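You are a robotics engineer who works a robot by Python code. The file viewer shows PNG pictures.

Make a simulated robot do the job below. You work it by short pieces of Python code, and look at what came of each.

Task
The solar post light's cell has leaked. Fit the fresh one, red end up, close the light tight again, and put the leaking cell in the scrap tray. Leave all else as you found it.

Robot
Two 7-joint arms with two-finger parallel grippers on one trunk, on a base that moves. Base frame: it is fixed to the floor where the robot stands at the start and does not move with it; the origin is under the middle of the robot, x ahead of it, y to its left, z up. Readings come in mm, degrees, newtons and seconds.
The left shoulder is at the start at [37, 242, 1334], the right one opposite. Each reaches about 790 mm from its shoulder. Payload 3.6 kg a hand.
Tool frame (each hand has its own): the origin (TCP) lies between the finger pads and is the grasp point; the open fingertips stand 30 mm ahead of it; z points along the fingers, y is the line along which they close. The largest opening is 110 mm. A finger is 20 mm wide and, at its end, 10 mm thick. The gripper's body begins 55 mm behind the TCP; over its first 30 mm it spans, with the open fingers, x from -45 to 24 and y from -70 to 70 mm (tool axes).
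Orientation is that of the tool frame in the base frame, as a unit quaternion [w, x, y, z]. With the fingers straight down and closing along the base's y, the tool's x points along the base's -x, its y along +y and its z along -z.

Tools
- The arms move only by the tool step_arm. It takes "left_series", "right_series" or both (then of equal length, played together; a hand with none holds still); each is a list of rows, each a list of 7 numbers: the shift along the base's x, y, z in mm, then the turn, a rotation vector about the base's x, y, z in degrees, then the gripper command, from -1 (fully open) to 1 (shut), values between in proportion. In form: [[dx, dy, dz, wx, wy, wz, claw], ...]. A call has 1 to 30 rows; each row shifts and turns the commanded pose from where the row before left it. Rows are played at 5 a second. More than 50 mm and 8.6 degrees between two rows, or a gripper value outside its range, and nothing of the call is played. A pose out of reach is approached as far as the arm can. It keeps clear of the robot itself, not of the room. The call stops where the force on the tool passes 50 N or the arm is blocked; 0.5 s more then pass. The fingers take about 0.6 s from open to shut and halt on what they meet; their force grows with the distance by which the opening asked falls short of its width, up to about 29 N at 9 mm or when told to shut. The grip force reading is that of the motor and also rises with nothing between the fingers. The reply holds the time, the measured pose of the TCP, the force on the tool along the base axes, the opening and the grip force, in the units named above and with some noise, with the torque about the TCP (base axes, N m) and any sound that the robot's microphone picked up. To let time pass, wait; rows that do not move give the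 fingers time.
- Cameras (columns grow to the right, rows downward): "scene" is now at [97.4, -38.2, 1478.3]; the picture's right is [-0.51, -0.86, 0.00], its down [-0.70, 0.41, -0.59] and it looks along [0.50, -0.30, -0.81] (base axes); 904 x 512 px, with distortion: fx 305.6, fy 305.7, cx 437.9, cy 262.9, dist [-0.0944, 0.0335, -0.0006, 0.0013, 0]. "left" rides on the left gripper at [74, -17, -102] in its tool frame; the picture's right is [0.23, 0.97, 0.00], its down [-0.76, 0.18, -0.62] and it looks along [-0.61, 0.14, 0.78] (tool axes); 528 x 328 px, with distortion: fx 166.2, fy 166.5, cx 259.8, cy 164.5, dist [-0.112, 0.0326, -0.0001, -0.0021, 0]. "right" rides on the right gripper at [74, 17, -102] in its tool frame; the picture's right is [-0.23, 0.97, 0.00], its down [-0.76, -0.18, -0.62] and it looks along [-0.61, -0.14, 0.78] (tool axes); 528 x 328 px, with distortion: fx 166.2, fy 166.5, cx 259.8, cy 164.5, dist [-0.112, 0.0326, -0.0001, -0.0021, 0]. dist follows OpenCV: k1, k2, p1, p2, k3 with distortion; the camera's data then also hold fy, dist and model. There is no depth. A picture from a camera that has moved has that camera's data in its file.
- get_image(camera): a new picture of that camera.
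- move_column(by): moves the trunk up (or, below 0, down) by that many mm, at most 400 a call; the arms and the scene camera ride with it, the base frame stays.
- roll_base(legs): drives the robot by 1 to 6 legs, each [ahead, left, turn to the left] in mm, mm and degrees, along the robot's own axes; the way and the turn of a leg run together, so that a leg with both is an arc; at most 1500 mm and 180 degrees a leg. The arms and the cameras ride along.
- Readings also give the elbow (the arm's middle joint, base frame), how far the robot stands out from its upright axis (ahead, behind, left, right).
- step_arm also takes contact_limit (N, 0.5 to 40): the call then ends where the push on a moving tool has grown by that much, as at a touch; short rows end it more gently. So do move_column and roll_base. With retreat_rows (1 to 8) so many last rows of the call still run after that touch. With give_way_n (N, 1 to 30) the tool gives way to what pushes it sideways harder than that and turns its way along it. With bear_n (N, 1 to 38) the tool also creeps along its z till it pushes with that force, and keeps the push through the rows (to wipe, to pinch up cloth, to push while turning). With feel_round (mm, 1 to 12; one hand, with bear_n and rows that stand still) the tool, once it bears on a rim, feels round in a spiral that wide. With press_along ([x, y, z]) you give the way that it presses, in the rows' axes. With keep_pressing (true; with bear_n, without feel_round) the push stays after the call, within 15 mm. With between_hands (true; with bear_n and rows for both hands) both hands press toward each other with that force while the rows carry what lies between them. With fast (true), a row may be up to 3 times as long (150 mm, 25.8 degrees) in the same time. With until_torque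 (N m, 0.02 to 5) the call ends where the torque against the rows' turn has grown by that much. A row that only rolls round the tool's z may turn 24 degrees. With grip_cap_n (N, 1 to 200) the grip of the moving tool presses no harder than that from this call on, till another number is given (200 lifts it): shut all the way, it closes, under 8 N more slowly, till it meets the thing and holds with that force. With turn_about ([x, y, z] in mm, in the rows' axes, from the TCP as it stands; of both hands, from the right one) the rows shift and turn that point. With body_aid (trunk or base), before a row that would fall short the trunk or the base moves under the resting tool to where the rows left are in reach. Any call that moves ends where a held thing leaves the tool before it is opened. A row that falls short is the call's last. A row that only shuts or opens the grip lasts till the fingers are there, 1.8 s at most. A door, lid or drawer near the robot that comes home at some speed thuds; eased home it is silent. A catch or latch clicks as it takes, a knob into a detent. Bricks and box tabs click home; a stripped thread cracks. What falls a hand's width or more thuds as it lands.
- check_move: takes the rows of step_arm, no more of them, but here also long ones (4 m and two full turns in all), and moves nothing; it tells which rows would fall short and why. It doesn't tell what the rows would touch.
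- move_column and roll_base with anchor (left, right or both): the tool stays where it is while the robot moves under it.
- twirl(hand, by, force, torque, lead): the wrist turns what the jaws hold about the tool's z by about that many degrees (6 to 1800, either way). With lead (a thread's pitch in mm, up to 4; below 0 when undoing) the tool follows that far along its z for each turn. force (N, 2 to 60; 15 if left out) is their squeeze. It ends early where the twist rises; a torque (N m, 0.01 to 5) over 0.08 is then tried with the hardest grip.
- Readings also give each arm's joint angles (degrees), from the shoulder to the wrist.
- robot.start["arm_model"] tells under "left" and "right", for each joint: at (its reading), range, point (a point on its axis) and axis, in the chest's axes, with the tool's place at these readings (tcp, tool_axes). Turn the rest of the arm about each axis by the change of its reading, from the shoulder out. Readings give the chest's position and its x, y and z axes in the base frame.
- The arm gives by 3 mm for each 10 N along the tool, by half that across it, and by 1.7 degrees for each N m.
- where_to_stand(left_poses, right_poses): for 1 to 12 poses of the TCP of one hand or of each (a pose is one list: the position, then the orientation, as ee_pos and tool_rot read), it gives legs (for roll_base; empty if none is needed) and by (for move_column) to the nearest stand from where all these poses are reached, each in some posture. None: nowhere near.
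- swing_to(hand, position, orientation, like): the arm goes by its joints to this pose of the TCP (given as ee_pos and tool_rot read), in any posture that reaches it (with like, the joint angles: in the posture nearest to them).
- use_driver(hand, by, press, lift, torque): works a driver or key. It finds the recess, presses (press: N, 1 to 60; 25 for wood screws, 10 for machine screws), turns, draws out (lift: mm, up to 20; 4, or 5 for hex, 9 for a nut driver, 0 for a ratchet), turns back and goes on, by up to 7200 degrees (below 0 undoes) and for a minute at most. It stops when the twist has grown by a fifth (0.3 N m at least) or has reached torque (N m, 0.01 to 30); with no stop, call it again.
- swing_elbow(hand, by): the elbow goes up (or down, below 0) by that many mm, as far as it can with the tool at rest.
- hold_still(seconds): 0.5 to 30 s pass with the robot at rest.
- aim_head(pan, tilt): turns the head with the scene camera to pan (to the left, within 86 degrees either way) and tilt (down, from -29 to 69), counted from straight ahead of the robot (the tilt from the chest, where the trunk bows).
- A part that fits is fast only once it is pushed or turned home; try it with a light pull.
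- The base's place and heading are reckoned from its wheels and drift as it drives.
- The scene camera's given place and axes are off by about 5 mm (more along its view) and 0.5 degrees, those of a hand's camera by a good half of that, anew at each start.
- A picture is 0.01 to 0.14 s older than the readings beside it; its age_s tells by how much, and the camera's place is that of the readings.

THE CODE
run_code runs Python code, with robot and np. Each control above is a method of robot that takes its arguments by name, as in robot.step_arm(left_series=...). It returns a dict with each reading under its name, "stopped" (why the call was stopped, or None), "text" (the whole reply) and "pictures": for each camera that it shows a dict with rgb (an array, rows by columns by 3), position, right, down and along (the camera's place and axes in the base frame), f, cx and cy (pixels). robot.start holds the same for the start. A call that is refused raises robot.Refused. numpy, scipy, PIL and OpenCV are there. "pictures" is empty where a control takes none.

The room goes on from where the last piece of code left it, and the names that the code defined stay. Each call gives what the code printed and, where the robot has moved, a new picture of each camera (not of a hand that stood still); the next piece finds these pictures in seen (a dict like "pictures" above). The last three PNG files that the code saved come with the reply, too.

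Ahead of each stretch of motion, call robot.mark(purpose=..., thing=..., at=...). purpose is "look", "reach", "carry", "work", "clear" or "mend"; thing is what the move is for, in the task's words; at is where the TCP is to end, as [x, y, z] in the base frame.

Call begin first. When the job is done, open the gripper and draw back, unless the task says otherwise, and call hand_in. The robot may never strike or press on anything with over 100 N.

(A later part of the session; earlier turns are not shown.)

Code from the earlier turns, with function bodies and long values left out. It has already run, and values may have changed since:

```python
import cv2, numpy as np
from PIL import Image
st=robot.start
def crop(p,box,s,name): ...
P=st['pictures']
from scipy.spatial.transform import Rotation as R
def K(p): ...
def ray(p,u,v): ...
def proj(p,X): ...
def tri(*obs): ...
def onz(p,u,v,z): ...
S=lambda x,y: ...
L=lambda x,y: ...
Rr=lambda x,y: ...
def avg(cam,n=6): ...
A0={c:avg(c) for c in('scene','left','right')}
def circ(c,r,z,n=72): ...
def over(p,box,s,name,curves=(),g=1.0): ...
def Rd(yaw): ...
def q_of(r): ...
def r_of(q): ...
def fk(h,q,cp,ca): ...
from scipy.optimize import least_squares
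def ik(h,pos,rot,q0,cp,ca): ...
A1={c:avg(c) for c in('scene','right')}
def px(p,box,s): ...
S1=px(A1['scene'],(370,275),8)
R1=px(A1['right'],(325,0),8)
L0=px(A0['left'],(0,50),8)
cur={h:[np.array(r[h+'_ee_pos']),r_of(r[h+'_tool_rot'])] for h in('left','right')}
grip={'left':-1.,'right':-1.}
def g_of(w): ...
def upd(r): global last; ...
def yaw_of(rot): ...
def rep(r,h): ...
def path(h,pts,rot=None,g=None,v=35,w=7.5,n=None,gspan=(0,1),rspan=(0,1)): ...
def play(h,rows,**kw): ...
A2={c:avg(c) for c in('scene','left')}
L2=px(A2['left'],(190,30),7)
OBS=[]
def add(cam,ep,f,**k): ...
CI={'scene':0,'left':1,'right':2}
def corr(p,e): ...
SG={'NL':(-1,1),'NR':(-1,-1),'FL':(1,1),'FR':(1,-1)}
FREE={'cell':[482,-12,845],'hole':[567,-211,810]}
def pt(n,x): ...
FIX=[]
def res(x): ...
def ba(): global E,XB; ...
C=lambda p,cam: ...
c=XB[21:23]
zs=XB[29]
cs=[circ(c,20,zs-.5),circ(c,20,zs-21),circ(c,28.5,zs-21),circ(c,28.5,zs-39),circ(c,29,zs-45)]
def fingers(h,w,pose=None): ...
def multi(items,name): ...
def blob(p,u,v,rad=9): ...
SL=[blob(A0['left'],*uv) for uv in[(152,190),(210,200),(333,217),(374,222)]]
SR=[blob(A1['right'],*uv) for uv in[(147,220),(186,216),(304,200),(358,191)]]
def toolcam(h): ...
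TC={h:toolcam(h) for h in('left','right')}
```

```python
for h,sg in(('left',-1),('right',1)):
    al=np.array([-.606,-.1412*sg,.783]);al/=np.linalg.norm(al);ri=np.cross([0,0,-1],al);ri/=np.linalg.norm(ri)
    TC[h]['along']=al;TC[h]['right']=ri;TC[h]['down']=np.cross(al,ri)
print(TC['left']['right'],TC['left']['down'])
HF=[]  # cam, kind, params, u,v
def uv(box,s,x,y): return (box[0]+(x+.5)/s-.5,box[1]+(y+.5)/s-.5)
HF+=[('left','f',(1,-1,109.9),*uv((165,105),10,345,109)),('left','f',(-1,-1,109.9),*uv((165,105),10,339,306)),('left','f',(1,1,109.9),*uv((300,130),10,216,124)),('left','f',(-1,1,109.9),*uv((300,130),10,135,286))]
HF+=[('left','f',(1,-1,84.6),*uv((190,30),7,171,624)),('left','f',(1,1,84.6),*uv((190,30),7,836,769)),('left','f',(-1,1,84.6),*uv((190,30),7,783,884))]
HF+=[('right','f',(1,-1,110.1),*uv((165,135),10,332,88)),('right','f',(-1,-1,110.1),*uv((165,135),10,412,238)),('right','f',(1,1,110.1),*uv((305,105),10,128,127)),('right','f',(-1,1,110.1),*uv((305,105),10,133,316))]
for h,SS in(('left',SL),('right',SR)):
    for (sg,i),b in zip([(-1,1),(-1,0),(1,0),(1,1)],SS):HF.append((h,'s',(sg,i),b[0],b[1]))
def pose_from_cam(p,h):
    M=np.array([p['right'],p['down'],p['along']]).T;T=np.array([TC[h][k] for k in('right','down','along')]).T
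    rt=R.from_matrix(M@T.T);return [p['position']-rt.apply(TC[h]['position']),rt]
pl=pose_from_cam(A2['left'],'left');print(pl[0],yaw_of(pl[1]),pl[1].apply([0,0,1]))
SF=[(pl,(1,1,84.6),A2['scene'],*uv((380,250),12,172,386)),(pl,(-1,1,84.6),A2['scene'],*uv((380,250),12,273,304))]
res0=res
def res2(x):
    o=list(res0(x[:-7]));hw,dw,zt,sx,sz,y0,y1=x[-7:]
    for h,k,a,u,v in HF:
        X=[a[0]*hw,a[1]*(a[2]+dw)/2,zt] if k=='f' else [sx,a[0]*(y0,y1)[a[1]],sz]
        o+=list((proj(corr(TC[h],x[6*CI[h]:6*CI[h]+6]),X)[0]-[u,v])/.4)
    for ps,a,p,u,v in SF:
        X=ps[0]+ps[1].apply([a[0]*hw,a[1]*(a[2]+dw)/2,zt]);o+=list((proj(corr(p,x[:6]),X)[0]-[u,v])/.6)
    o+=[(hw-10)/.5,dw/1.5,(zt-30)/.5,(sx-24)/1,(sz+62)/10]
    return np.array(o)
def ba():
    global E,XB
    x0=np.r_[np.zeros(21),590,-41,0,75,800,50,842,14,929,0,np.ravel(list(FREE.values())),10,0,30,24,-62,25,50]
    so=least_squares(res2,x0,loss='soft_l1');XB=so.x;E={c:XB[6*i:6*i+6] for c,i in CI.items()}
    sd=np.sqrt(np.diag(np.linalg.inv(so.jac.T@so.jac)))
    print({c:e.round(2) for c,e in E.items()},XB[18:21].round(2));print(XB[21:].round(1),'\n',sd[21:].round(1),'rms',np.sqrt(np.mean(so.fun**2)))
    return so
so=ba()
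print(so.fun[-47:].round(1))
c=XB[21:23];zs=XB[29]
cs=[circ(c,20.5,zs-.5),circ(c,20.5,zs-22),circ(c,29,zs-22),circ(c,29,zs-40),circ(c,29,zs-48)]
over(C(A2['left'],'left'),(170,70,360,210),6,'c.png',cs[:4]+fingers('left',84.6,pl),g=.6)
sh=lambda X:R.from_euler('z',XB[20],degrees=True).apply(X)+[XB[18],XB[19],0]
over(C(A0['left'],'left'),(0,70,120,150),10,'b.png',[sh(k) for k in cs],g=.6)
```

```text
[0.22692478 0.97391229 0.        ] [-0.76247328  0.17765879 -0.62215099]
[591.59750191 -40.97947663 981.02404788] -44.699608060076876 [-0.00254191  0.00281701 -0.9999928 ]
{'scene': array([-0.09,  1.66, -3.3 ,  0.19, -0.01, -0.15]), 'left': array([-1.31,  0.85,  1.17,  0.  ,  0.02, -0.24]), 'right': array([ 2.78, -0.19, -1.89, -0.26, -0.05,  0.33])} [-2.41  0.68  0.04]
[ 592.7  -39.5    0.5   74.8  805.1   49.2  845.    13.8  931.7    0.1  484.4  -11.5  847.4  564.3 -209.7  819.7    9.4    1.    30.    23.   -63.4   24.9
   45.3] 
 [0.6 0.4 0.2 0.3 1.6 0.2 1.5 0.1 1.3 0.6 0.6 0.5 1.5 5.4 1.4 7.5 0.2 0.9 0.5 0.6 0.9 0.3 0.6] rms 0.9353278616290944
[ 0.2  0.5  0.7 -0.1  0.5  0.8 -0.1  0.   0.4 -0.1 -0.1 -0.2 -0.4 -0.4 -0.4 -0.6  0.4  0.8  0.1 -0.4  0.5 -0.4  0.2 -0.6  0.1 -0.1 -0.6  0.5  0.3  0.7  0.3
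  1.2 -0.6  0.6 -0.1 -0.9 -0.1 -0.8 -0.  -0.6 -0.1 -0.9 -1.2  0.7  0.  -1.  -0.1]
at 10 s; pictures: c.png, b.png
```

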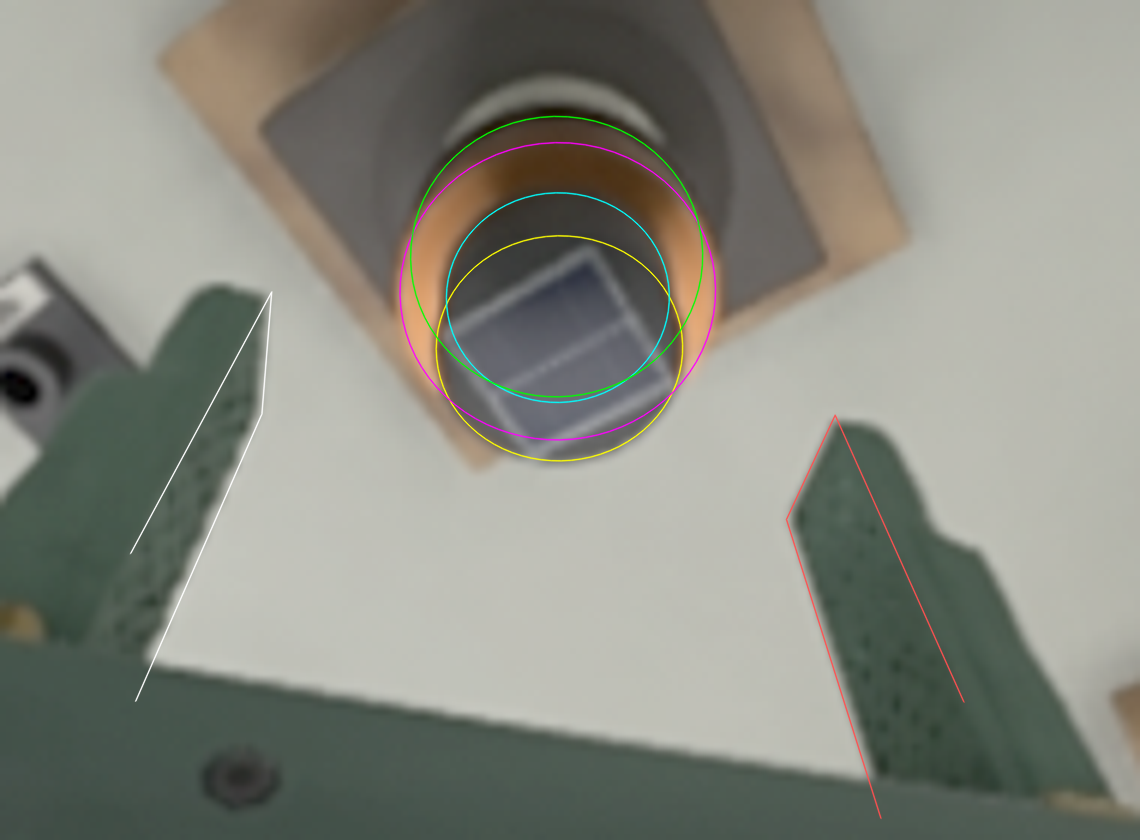

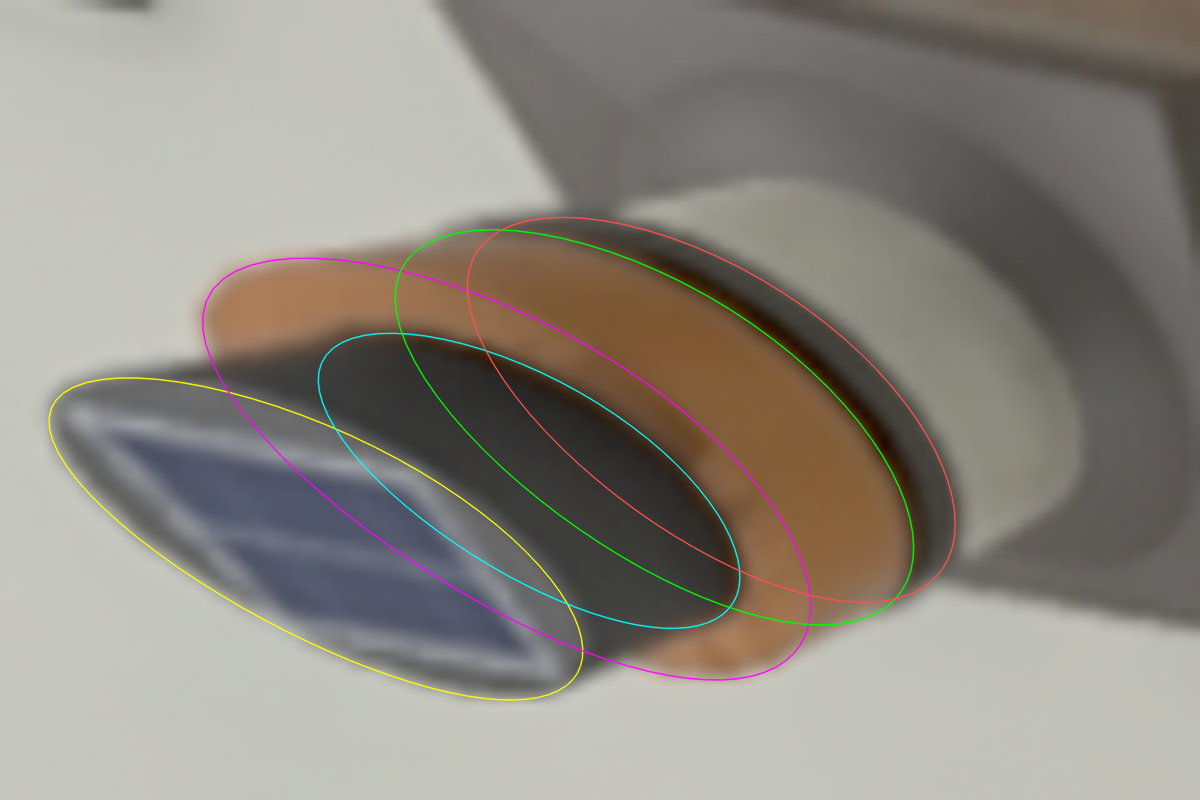

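```python
def sync(h):
    p=robot.get_image(camera=h)['pictures'][h];cur[h]=pose_from_cam(p,h)
    print('cam-pose',h,cur[h][0].round(1),'yaw %.1f'%yaw_of(cur[h][1]),cur[h][1].apply([0,0,1]).round(4));return p
AX=np.array([592.7,-39.5])
sync('left')
robot.mark(purpose='reach',thing="solar post light's cap",at=[592.7,-39.5,925])
rows=path('left',[[*AX,925]],Rd(-45),g_of(74),n=6,gspan=(.5,1))
r=play('left',rows);sync('left')
if not r['stopped']:
    r=play('left',[[0,0,0,0,0,0,1]]);sync('left')
A3={c:avg(c,3) for c in('scene','left')}
over(C(A3['left'],'left'),(170,70,360,210),6,'a.png',cs[:4],g=.6)
over(C(A3['scene'],'scene'),(380,270,470,370),10,'b.png',g=.6)
```

```text
cam-pose left [591.6 -41.  981. ] yaw -44.7 [-0.0025  0.0028 -1.    ]
t 11.5 stopped None | left [592.2, -39.5, 923.0] yaw -45.4 z [ 0.001 -0.007 -1.   ] F [1.1, -0.1, -0.2] T [0.0, 0.0, 0.03] w 74.4 g 0.1 q [71.4, 9.7, -68.3, 97.0, 115.7, -137.4, 84.5]
  > left joints allow a turn about the tool's z of: [270.0, -100.0]
cam-pose left [592.9 -39.  924.3] yaw -45.3 [ 0.0024 -0.0067 -1.    ]
t 12.4 stopped None | left [592.0, -39.8, 923.0] yaw -45.4 z [-0.002 -0.006 -1.   ] F [-0.6, 1.3, 2.1] T [0.04, 0.04, -0.02] w 57.2 g 28.7 q [71.6, 9.5, -68.5, 96.7, 115.9, -137.4, 84.4]
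  > left joints allow a turn about the tool's z of: [270.0, -100.0]
cam-pose left [591.9 -38.8 924.1] yaw -45.4 [-0.0008 -0.0043 -1.    ]
at 12 s; pictures: scene, left, a.png, b.png
```

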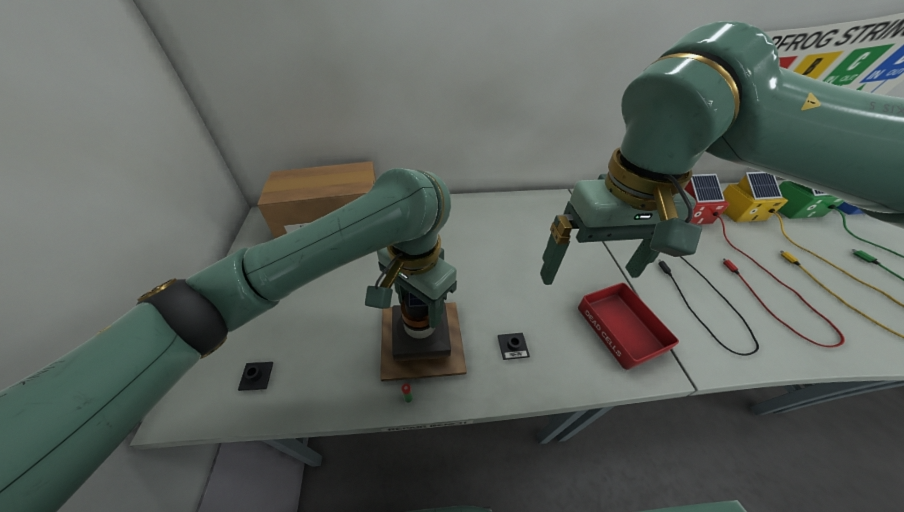

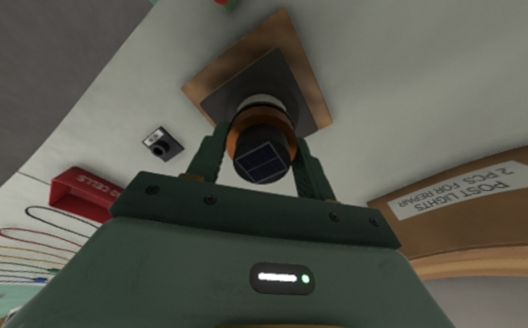

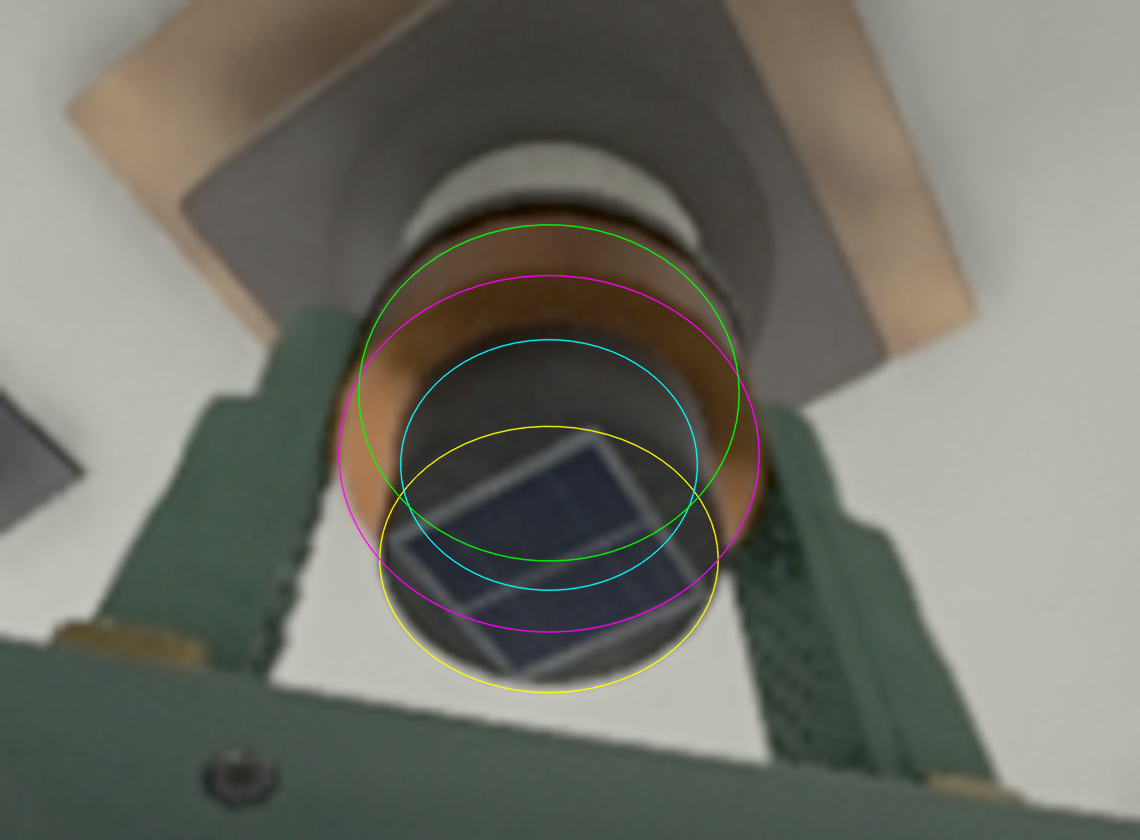

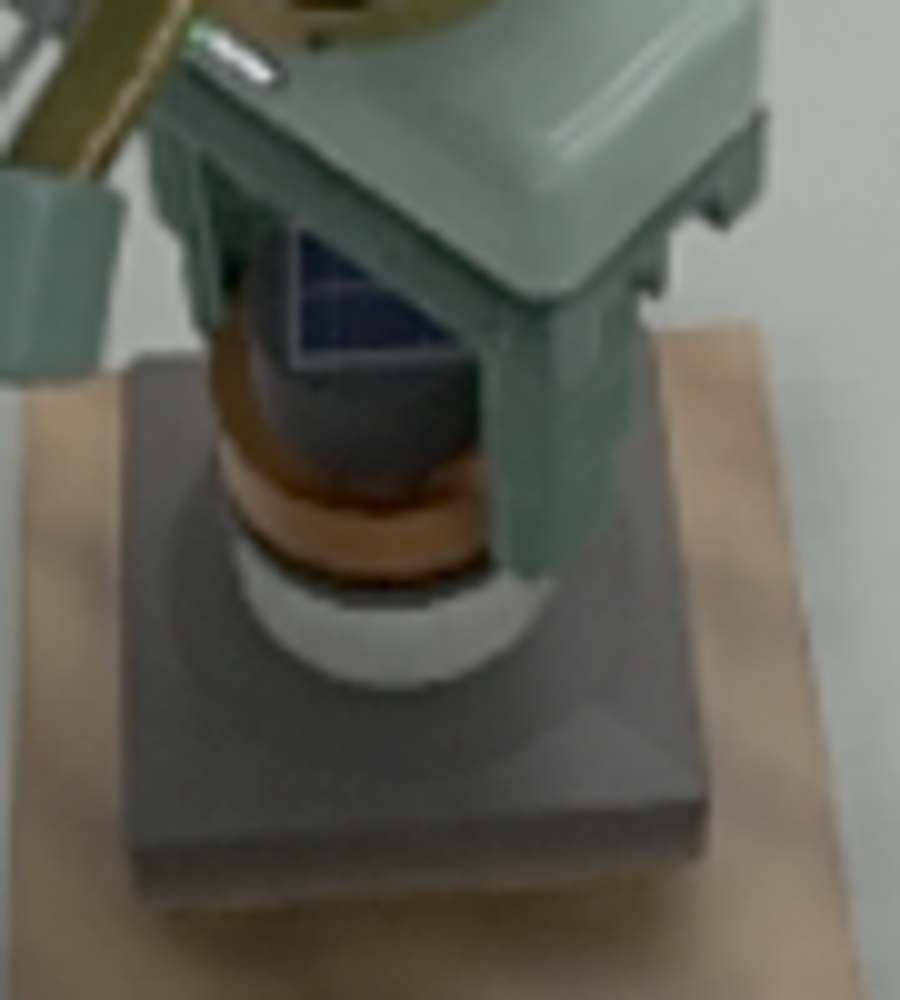

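```python
robot.mark(purpose='work',thing="solar post light's cap (unscrew)",at=[592,-39,930])
r=play('left',[[0,0,0.03,0,0,a,1] for a in(3,5,6,6)],until_torque=1.5);sync('left')
A4={c:avg(c,3) for c in('scene','left')}
over(C(A4['left'],'left'),(170,70,360,210),6,'a.png',g=.6)
over(C(A4['scene'],'scene'),(370,270,480,390),8,'b.png',[np.array([pt(n,XB) for n in('bNL','bNR','bFR','bFL','bNL')])],g=.6)
```

```text
t 13.8 stopped None | left [591.7, -39.6, 923.1] yaw -25.1 z [ 0.007 -0.008 -1.   ] F [2.3, -0.5, 0.7] T [-0.03, 0.0, -0.06] w 57.2 g 29.2 q [74.0, 10.6, -71.4, 97.2, 115.0, -132.7, 102.8]
  > left joints allow a turn about the tool's z of: [290.0, -80.0]
cam-pose left [591.3 -38.8 922.7] yaw -25.1 [ 0.005  -0.0061 -1.    ]
at 14 s; pictures: scene, left, a.png, b.png
```

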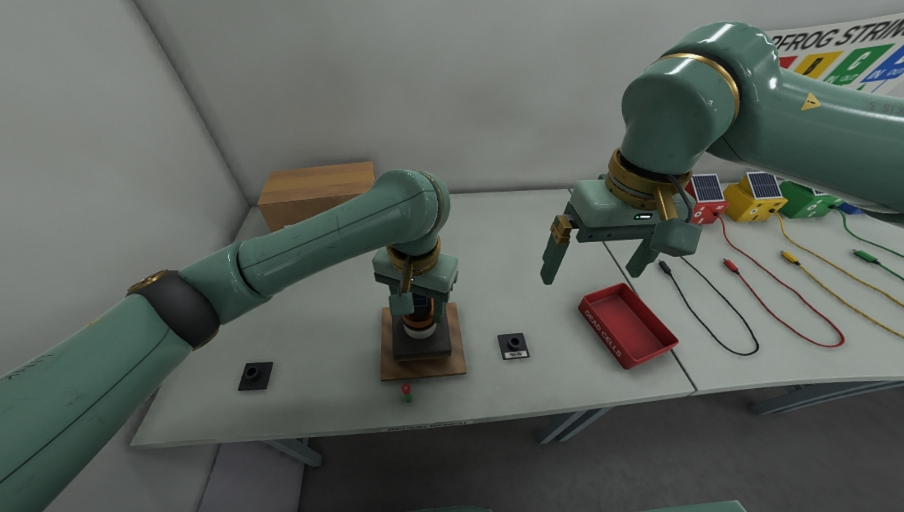

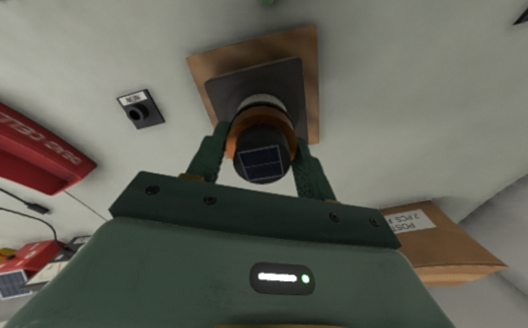

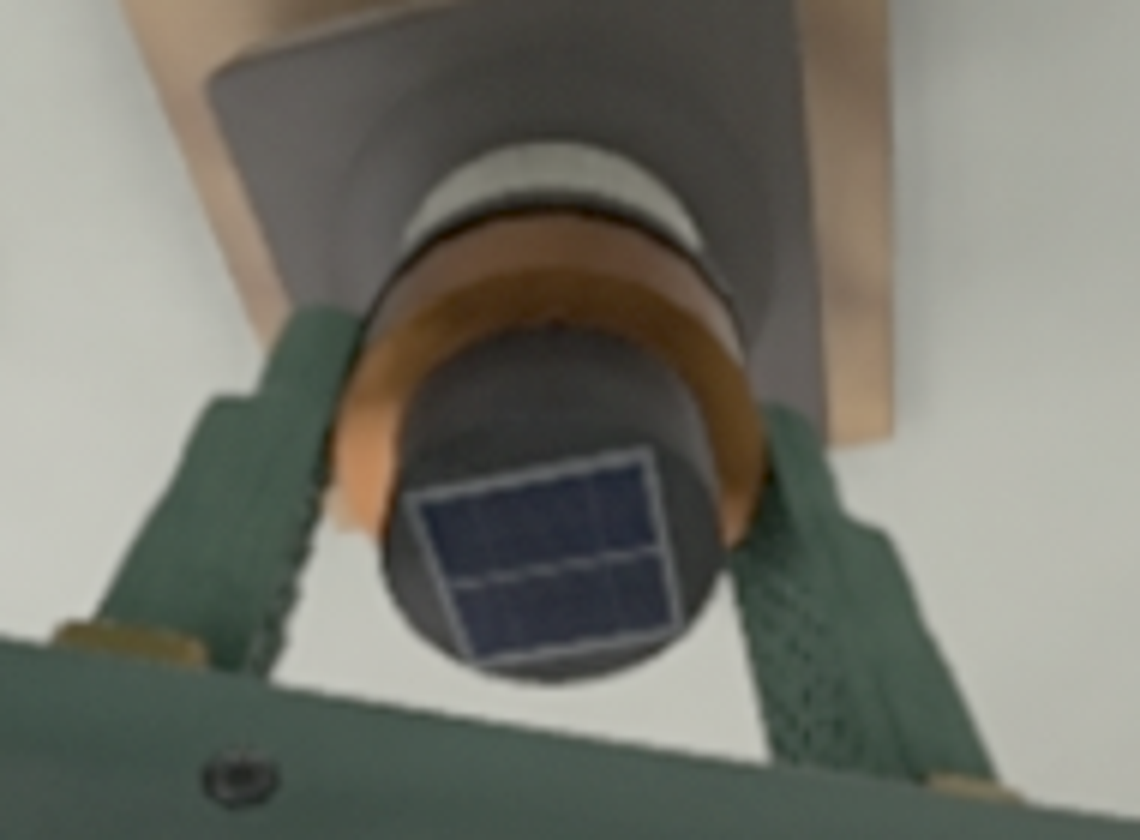

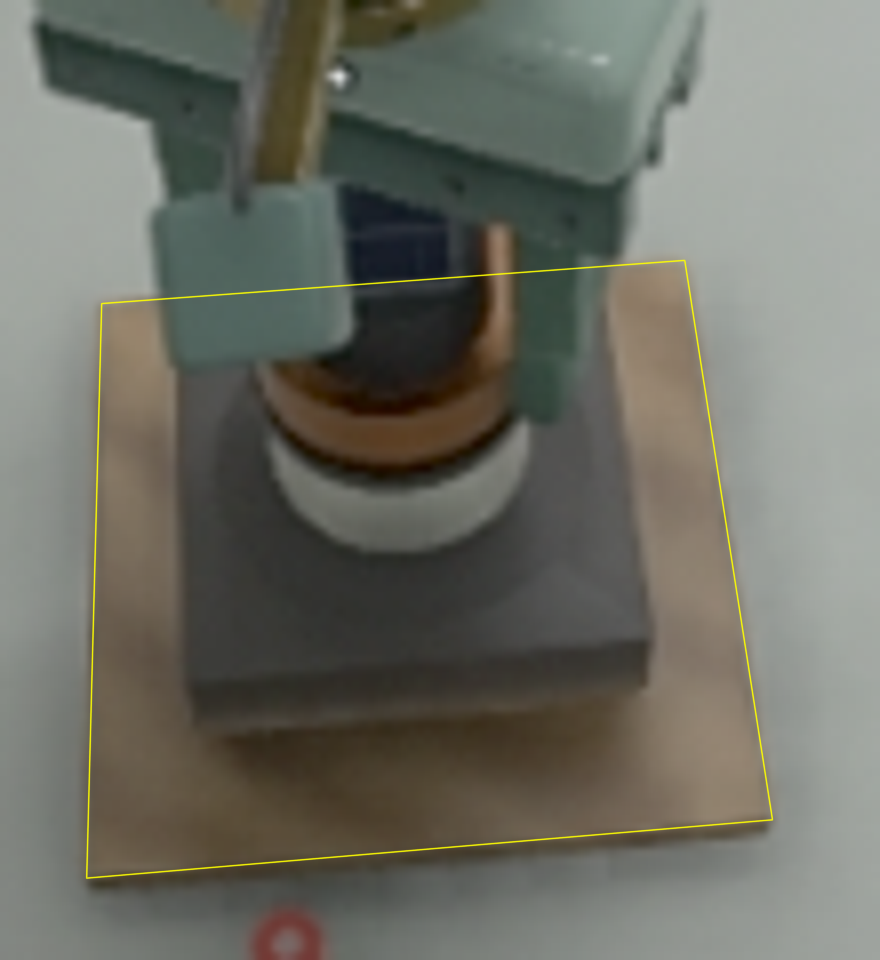

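```python
robot.mark(purpose='work',thing="solar post light's retaining ring (unscrew)",at=[592,-39,932])
r=robot.twirl(hand='left',by=-900,force=20,lead=-3);rep(r,'left');sync('left')
A5={c:avg(c,3) for c in('scene','left','right')}
over(C(A5['left'],'left'),(170,70,360,210),6,'a.png',g=.6)
over(C(A5['scene'],'scene'),(370,270,480,390),8,'b.png',g=.6)
over(C(A5['right'],'right'),(340,45,460,140),9,'c.png',g=.6)
```

```text
t 44.0 stopped it has come off its thread and is still held | left [589.3, -39.3, 933.0] yaw 35.9 z [-0.002  0.012 -1.   ] F [0.4, -0.1, -0.4] T [-0.01, -0.01, -0.03] w 57.1 g 18.9 q [112.0, 8.4, -113.8, 97.2, 123.7, -80.3, 142.6]
  > fingers rolled: -780.0
  > strokes: 5
  > stopped: it has come off its thread and is still held
cam-pose left [590.1 -38.8 935.4] yaw 35.9 [ 0.0003  0.012  -0.9999]
at 44 s; pictures: scene, left, a.png, b.png, c.png
```

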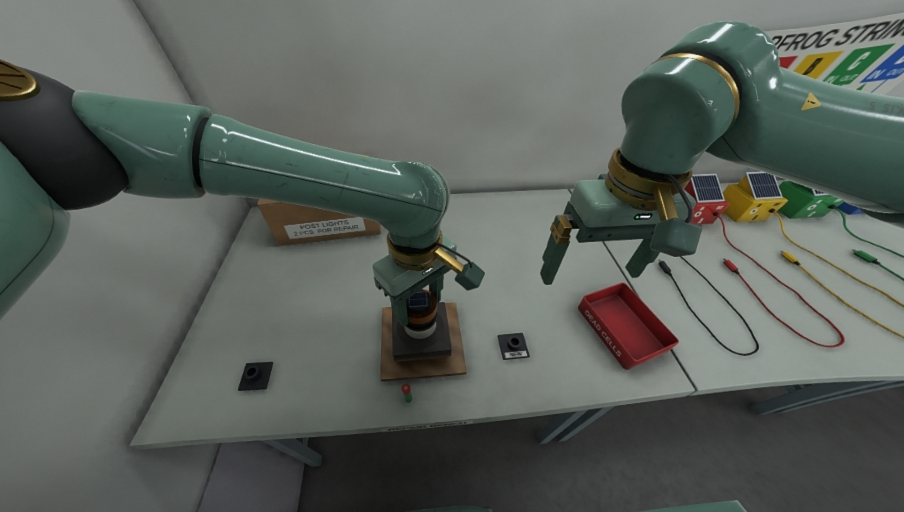

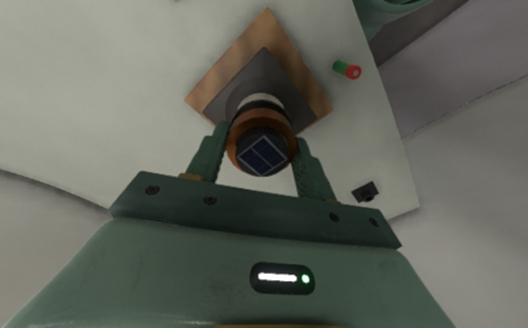

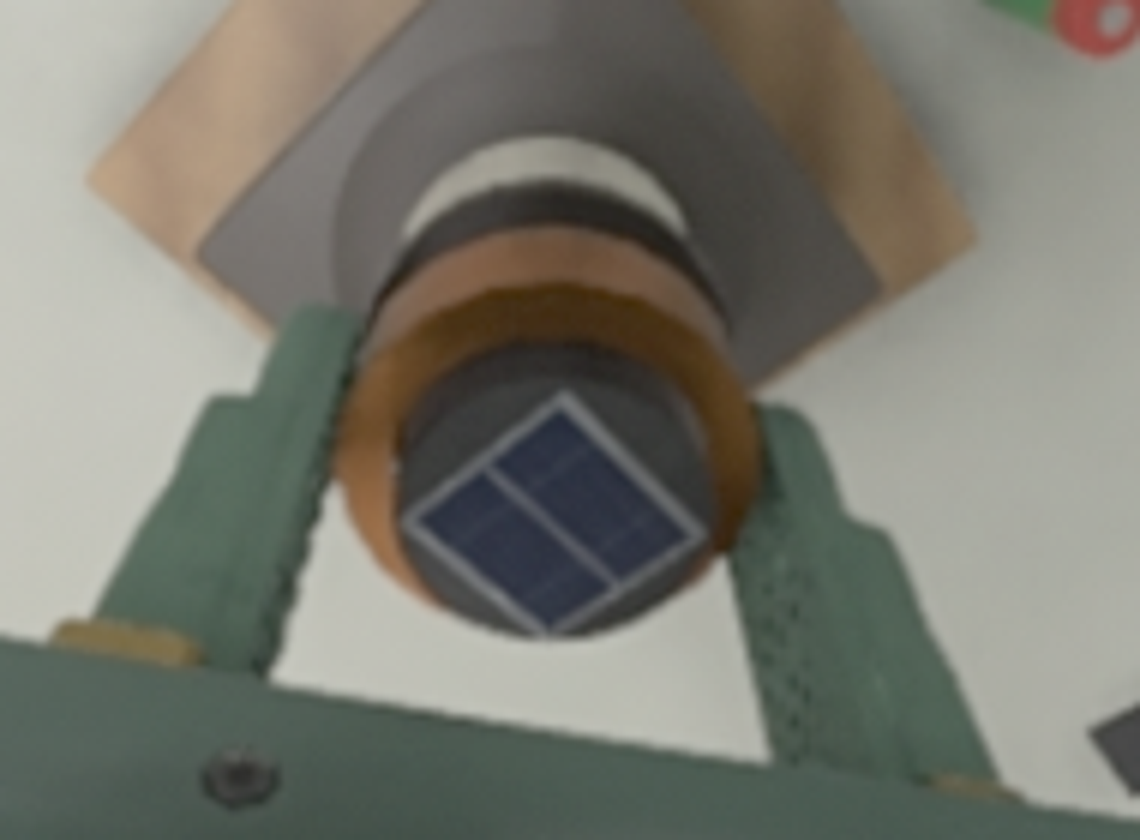

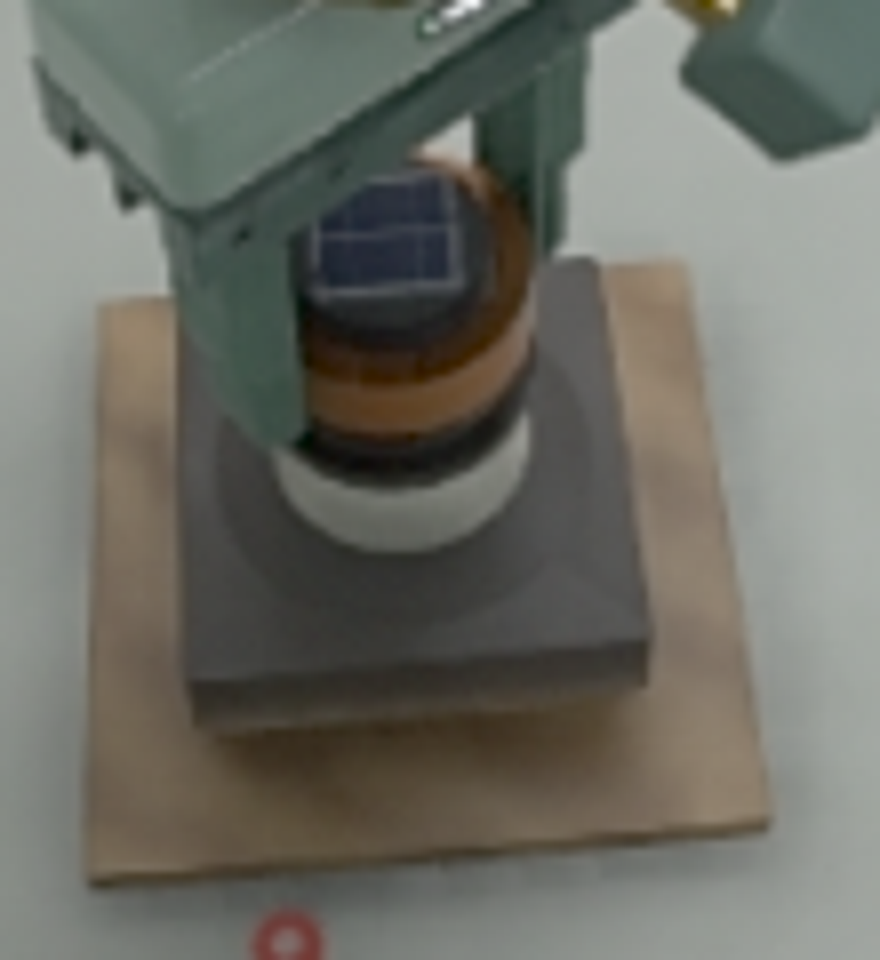

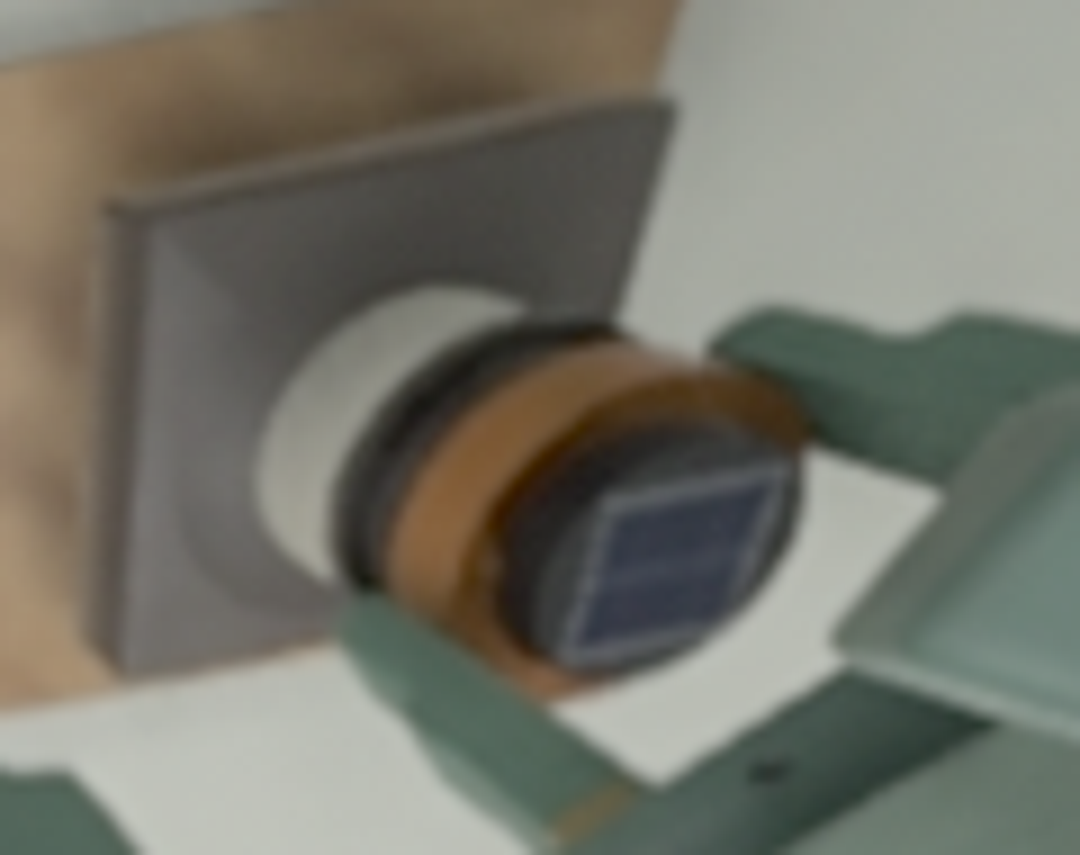

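```python
ring_off=[cur['left'][0].copy(),cur['left'][1]]
robot.mark(purpose='carry',thing="solar post light's retaining ring",at=[570,135,832])
grip['left']=1.
r=play('left',path('left',[cur['left'][0]+[0.3,-0.3,45]],n=8),contact_limit=8);sync('left')
A6={c:avg(c,4) for c in('scene','left','right')}
over(C(A6['left'],'left'),(170,50,360,210),6,'a.png',g=.6)
over(C(A6['scene'],'scene'),(380,265,460,355),11,'b.png',g=.6)
over(C(A6['right'],'right'),(350,55,480,150),9,'c.png',g=.6)
```

```text
t 46.4 stopped None | left [589.2, -39.5, 978.9] yaw 35.9 z [-0.002  0.012 -1.   ] F [-1.0, -0.4, 0.1] T [0.0, -0.01, 0.03] w 57.1 g 28.6 q [117.2, 9.4, -111.5, 98.1, 130.4, -83.9, 142.5]
  > left joints allow a turn about the tool's z of: [360.0, -60.0]
cam-pose left [590.5 -37.1 980.3] yaw 35.9 [ 0.0007  0.0119 -0.9999]
at 46 s; pictures: scene, left, a.png, b.png, c.png
```

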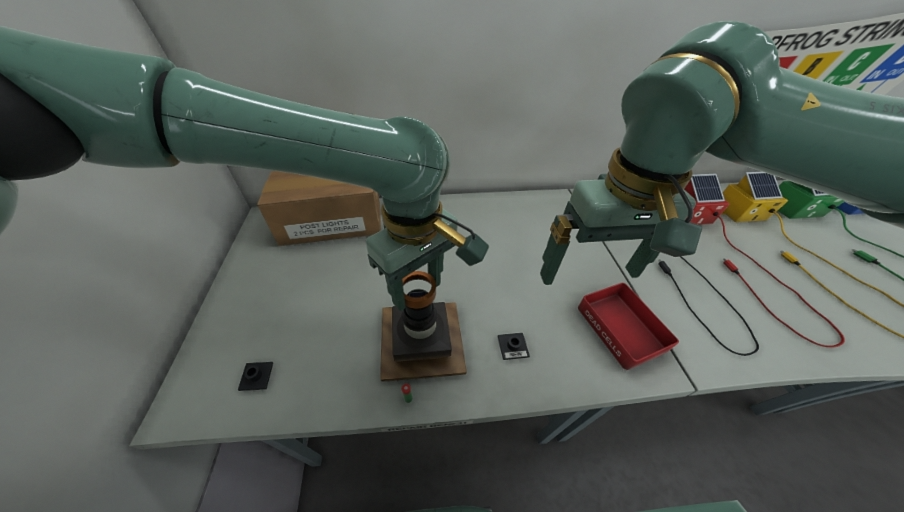

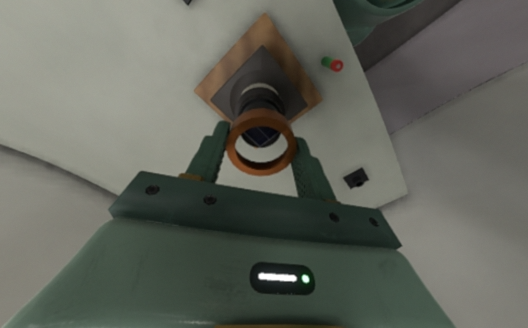

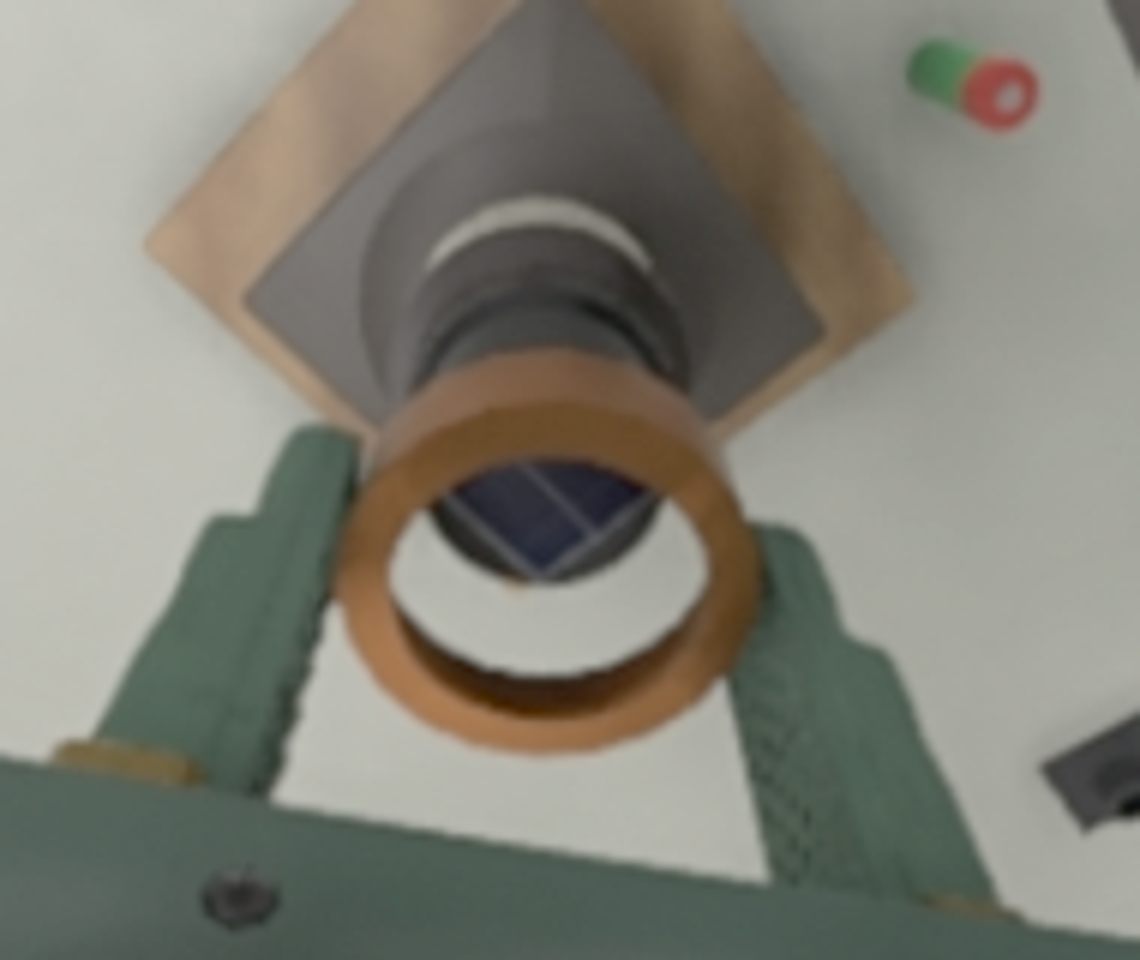

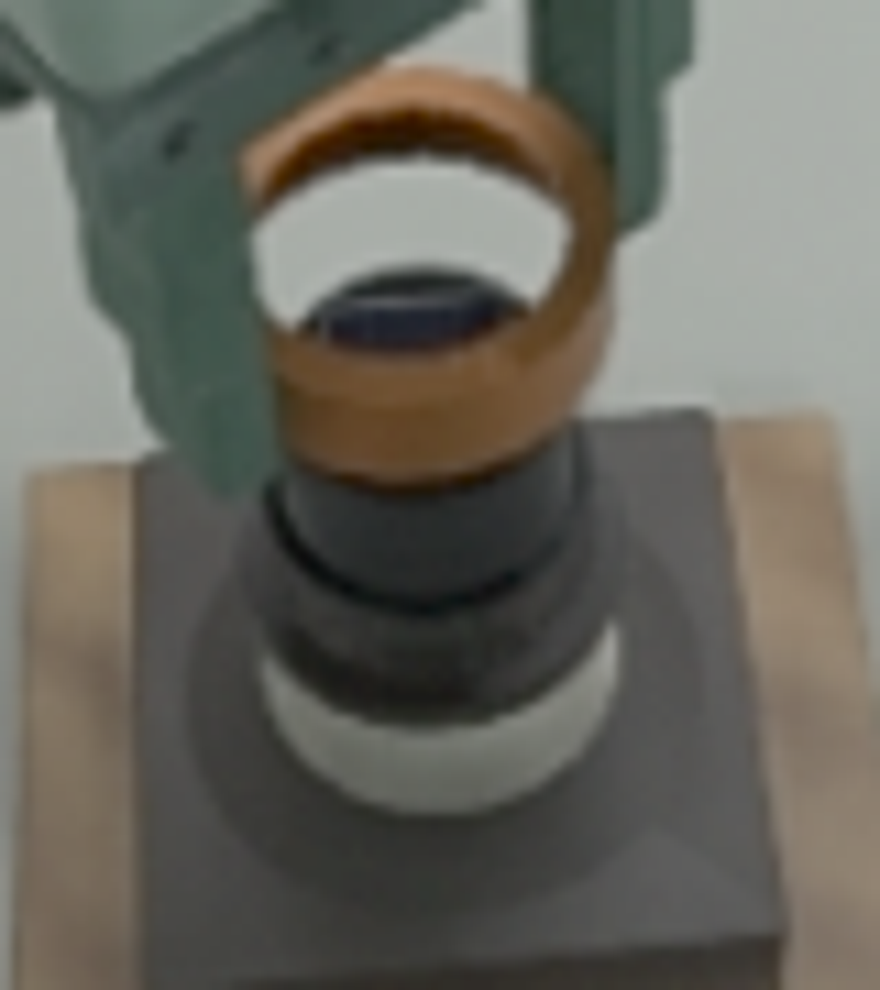

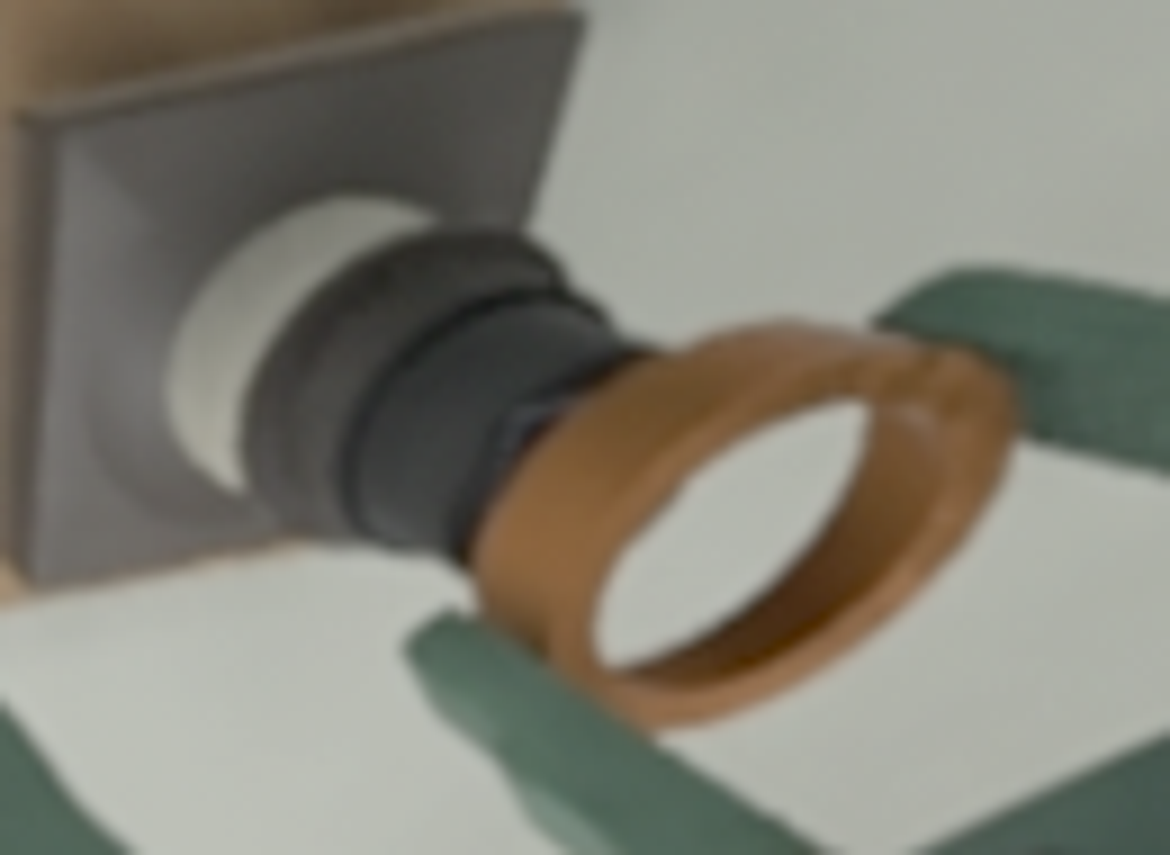

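```python
def tcirc(ps,c,r,z): return ps[0]+ps[1].apply(circ(c,r,z))
def fitcirc(obs,model,x0,prior=None):
    # obs: list of (picture, circle index, [(u,v)...]); model(x)-> list of 3D polylines
    def f(x):
        cs=model(x);o=[]
        for p,i,pts in obs:
            q=proj(p,cs[i]);a=q[:-1];d=q[1:]-a
            for u in pts:
                t=np.clip(((u-a)*d).sum(1)/(d*d).sum(1),0,1);e=u-a-d*t[:,None];k=np.argmin((e*e).sum(1))
                o.append((d[k,0]*e[k,1]-d[k,1]*e[k,0])/np.linalg.norm(d[k]))
        return np.r_[o,prior(x) if prior else []]
    so=least_squares(f,x0,loss='soft_l1',f_scale=.5,diff_step=None);return so.x,np.sqrt(np.mean(so.fun**2))
def U(box,s,*pts): return [np.array(uv(box,s,*p)) for p in pts]
ps=pose_from_cam(A6['left'],'left');pL=C(A6['left'],'left');pR=C(A6['right'],'right');pS=C(A6['scene'],'scene')
obs=[(pL,0,U((170,50),6,(548,403),(440,428),(660,432),(345,620),(400,708),(470,745),(548,755),(640,740),(715,690),(765,590))),
     (pL,1,U((170,50),6,(548,458),(440,493),(388,580),(420,668),(548,718),(680,660),(709,580),(665,497))),
     (pL,2,U((170,50),6,(548,349),(470,363),(630,366)))]
mod=lambda x:[tcirc(ps,x[:2],x[3],x[2]),tcirc(ps,x[:2],x[4],x[2]),tcirc(ps,x[:2],x[3],x[5])]
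x,e=fitcirc(obs,mod,[0,0,13,30,22,31],lambda x:[(x[3]-30)*5]);print(x.round(1),e)
over(pR,(350,55,480,150),9,'c.png',mod(x)+fingers('left',57,ps),g=.6)
over(pS,(380,265,460,355),11,'b.png',mod(x)+fingers('left',57,ps),g=.6)
print('table',tri((pS,*uv((370,275),8,307,990)),(C(A1['right'],'right'),*uv((325,0),8,550,143)),(pL,*uv((170,50),6,936,69))))
```

```text
[-4.3  1.  17.8 30.  22.7 37.2] 0.37477539700584994
table (array([484. , -10.2, 798.3]), [1.5, 1.1, 2.3])
at 46 s; pictures: c.png, b.png
```

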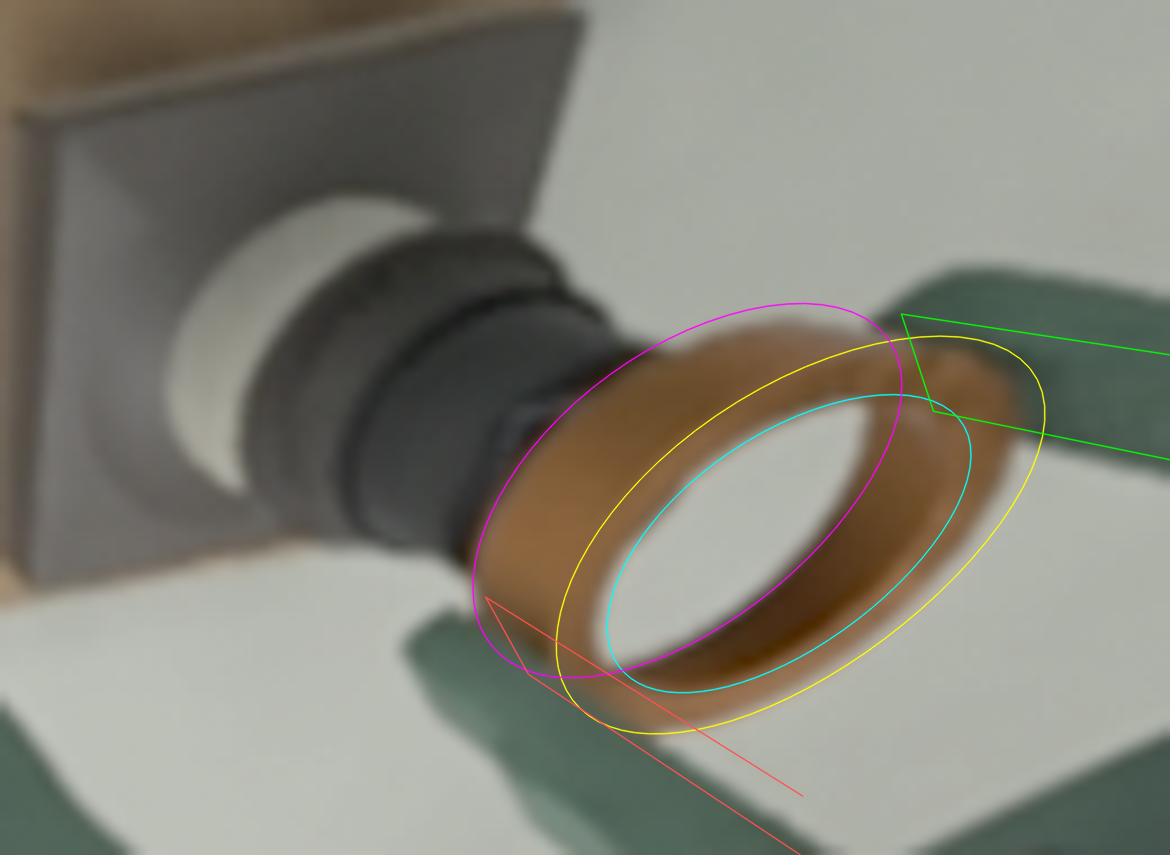

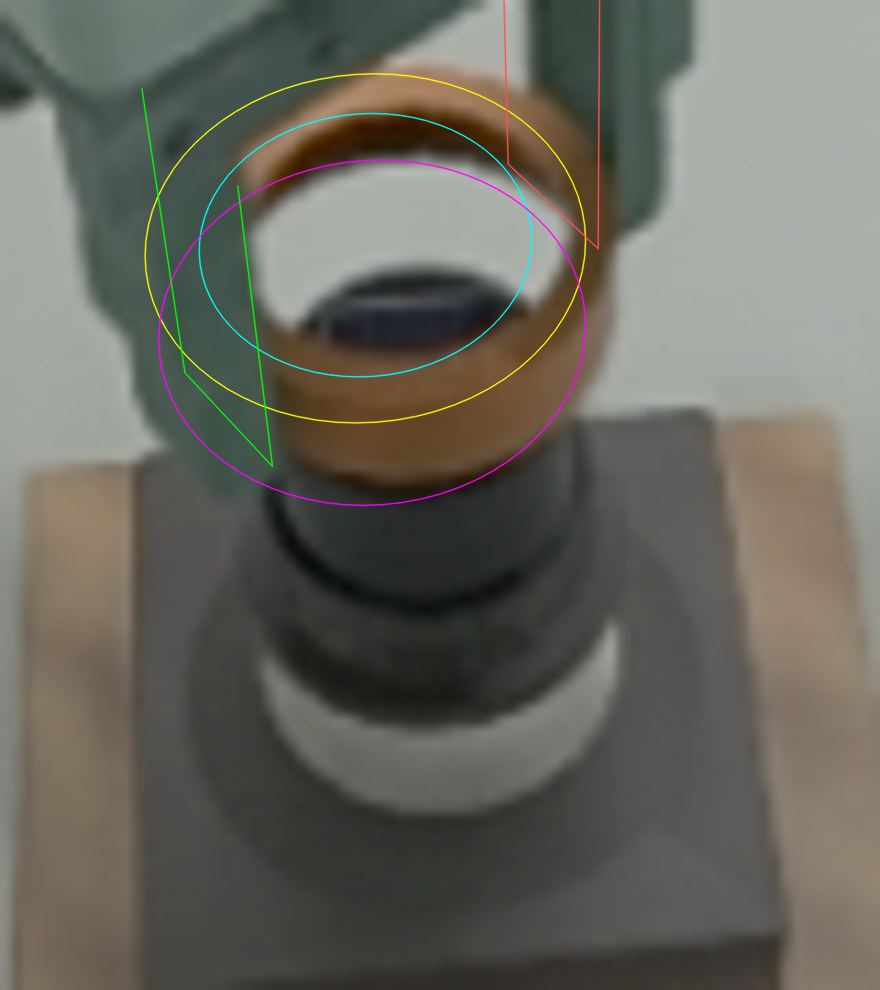

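```python
print('wall',onz(pS,304,470,0),onz(pS,300,508,0),onz(C(A0['scene'],'scene'),308,470,0))
print(last['left_elbow'],last['stands out'])
cp=np.array(last['chest position']);ca=last['chest axes']
for tg,y in(([570,135,831],0),([570,115,831],-30),([600,110,831],-30)):
    q=np.array(last['left_joint angles'])
    q,e,el=ik('left',np.array(tg),Rd(y),q,cp,ca);print(q.round(),e,el.round())
```

```text
wall [503.8 439.1   0. ] [387.6 432.1   0. ] [377.7 421.7   0. ]
[523.9, 228.7, 1260.6] [495.0, 309.0, 327.0, 550.0]
[ 100.   38. -121.  113.   99.  -73.   98.] 0.00948260970027153 [ 487.  374. 1161.]
[  98.   35. -118.  112.   99.  -75.   70.] 0.012330906020835374 [ 495.  361. 1154.]
[  97.   33. -116.  105.  102.  -76.   65.] 0.012451068512190392 [ 501.  350. 1149.]
at 46 s; pictures: none, as the robot has not moved
```

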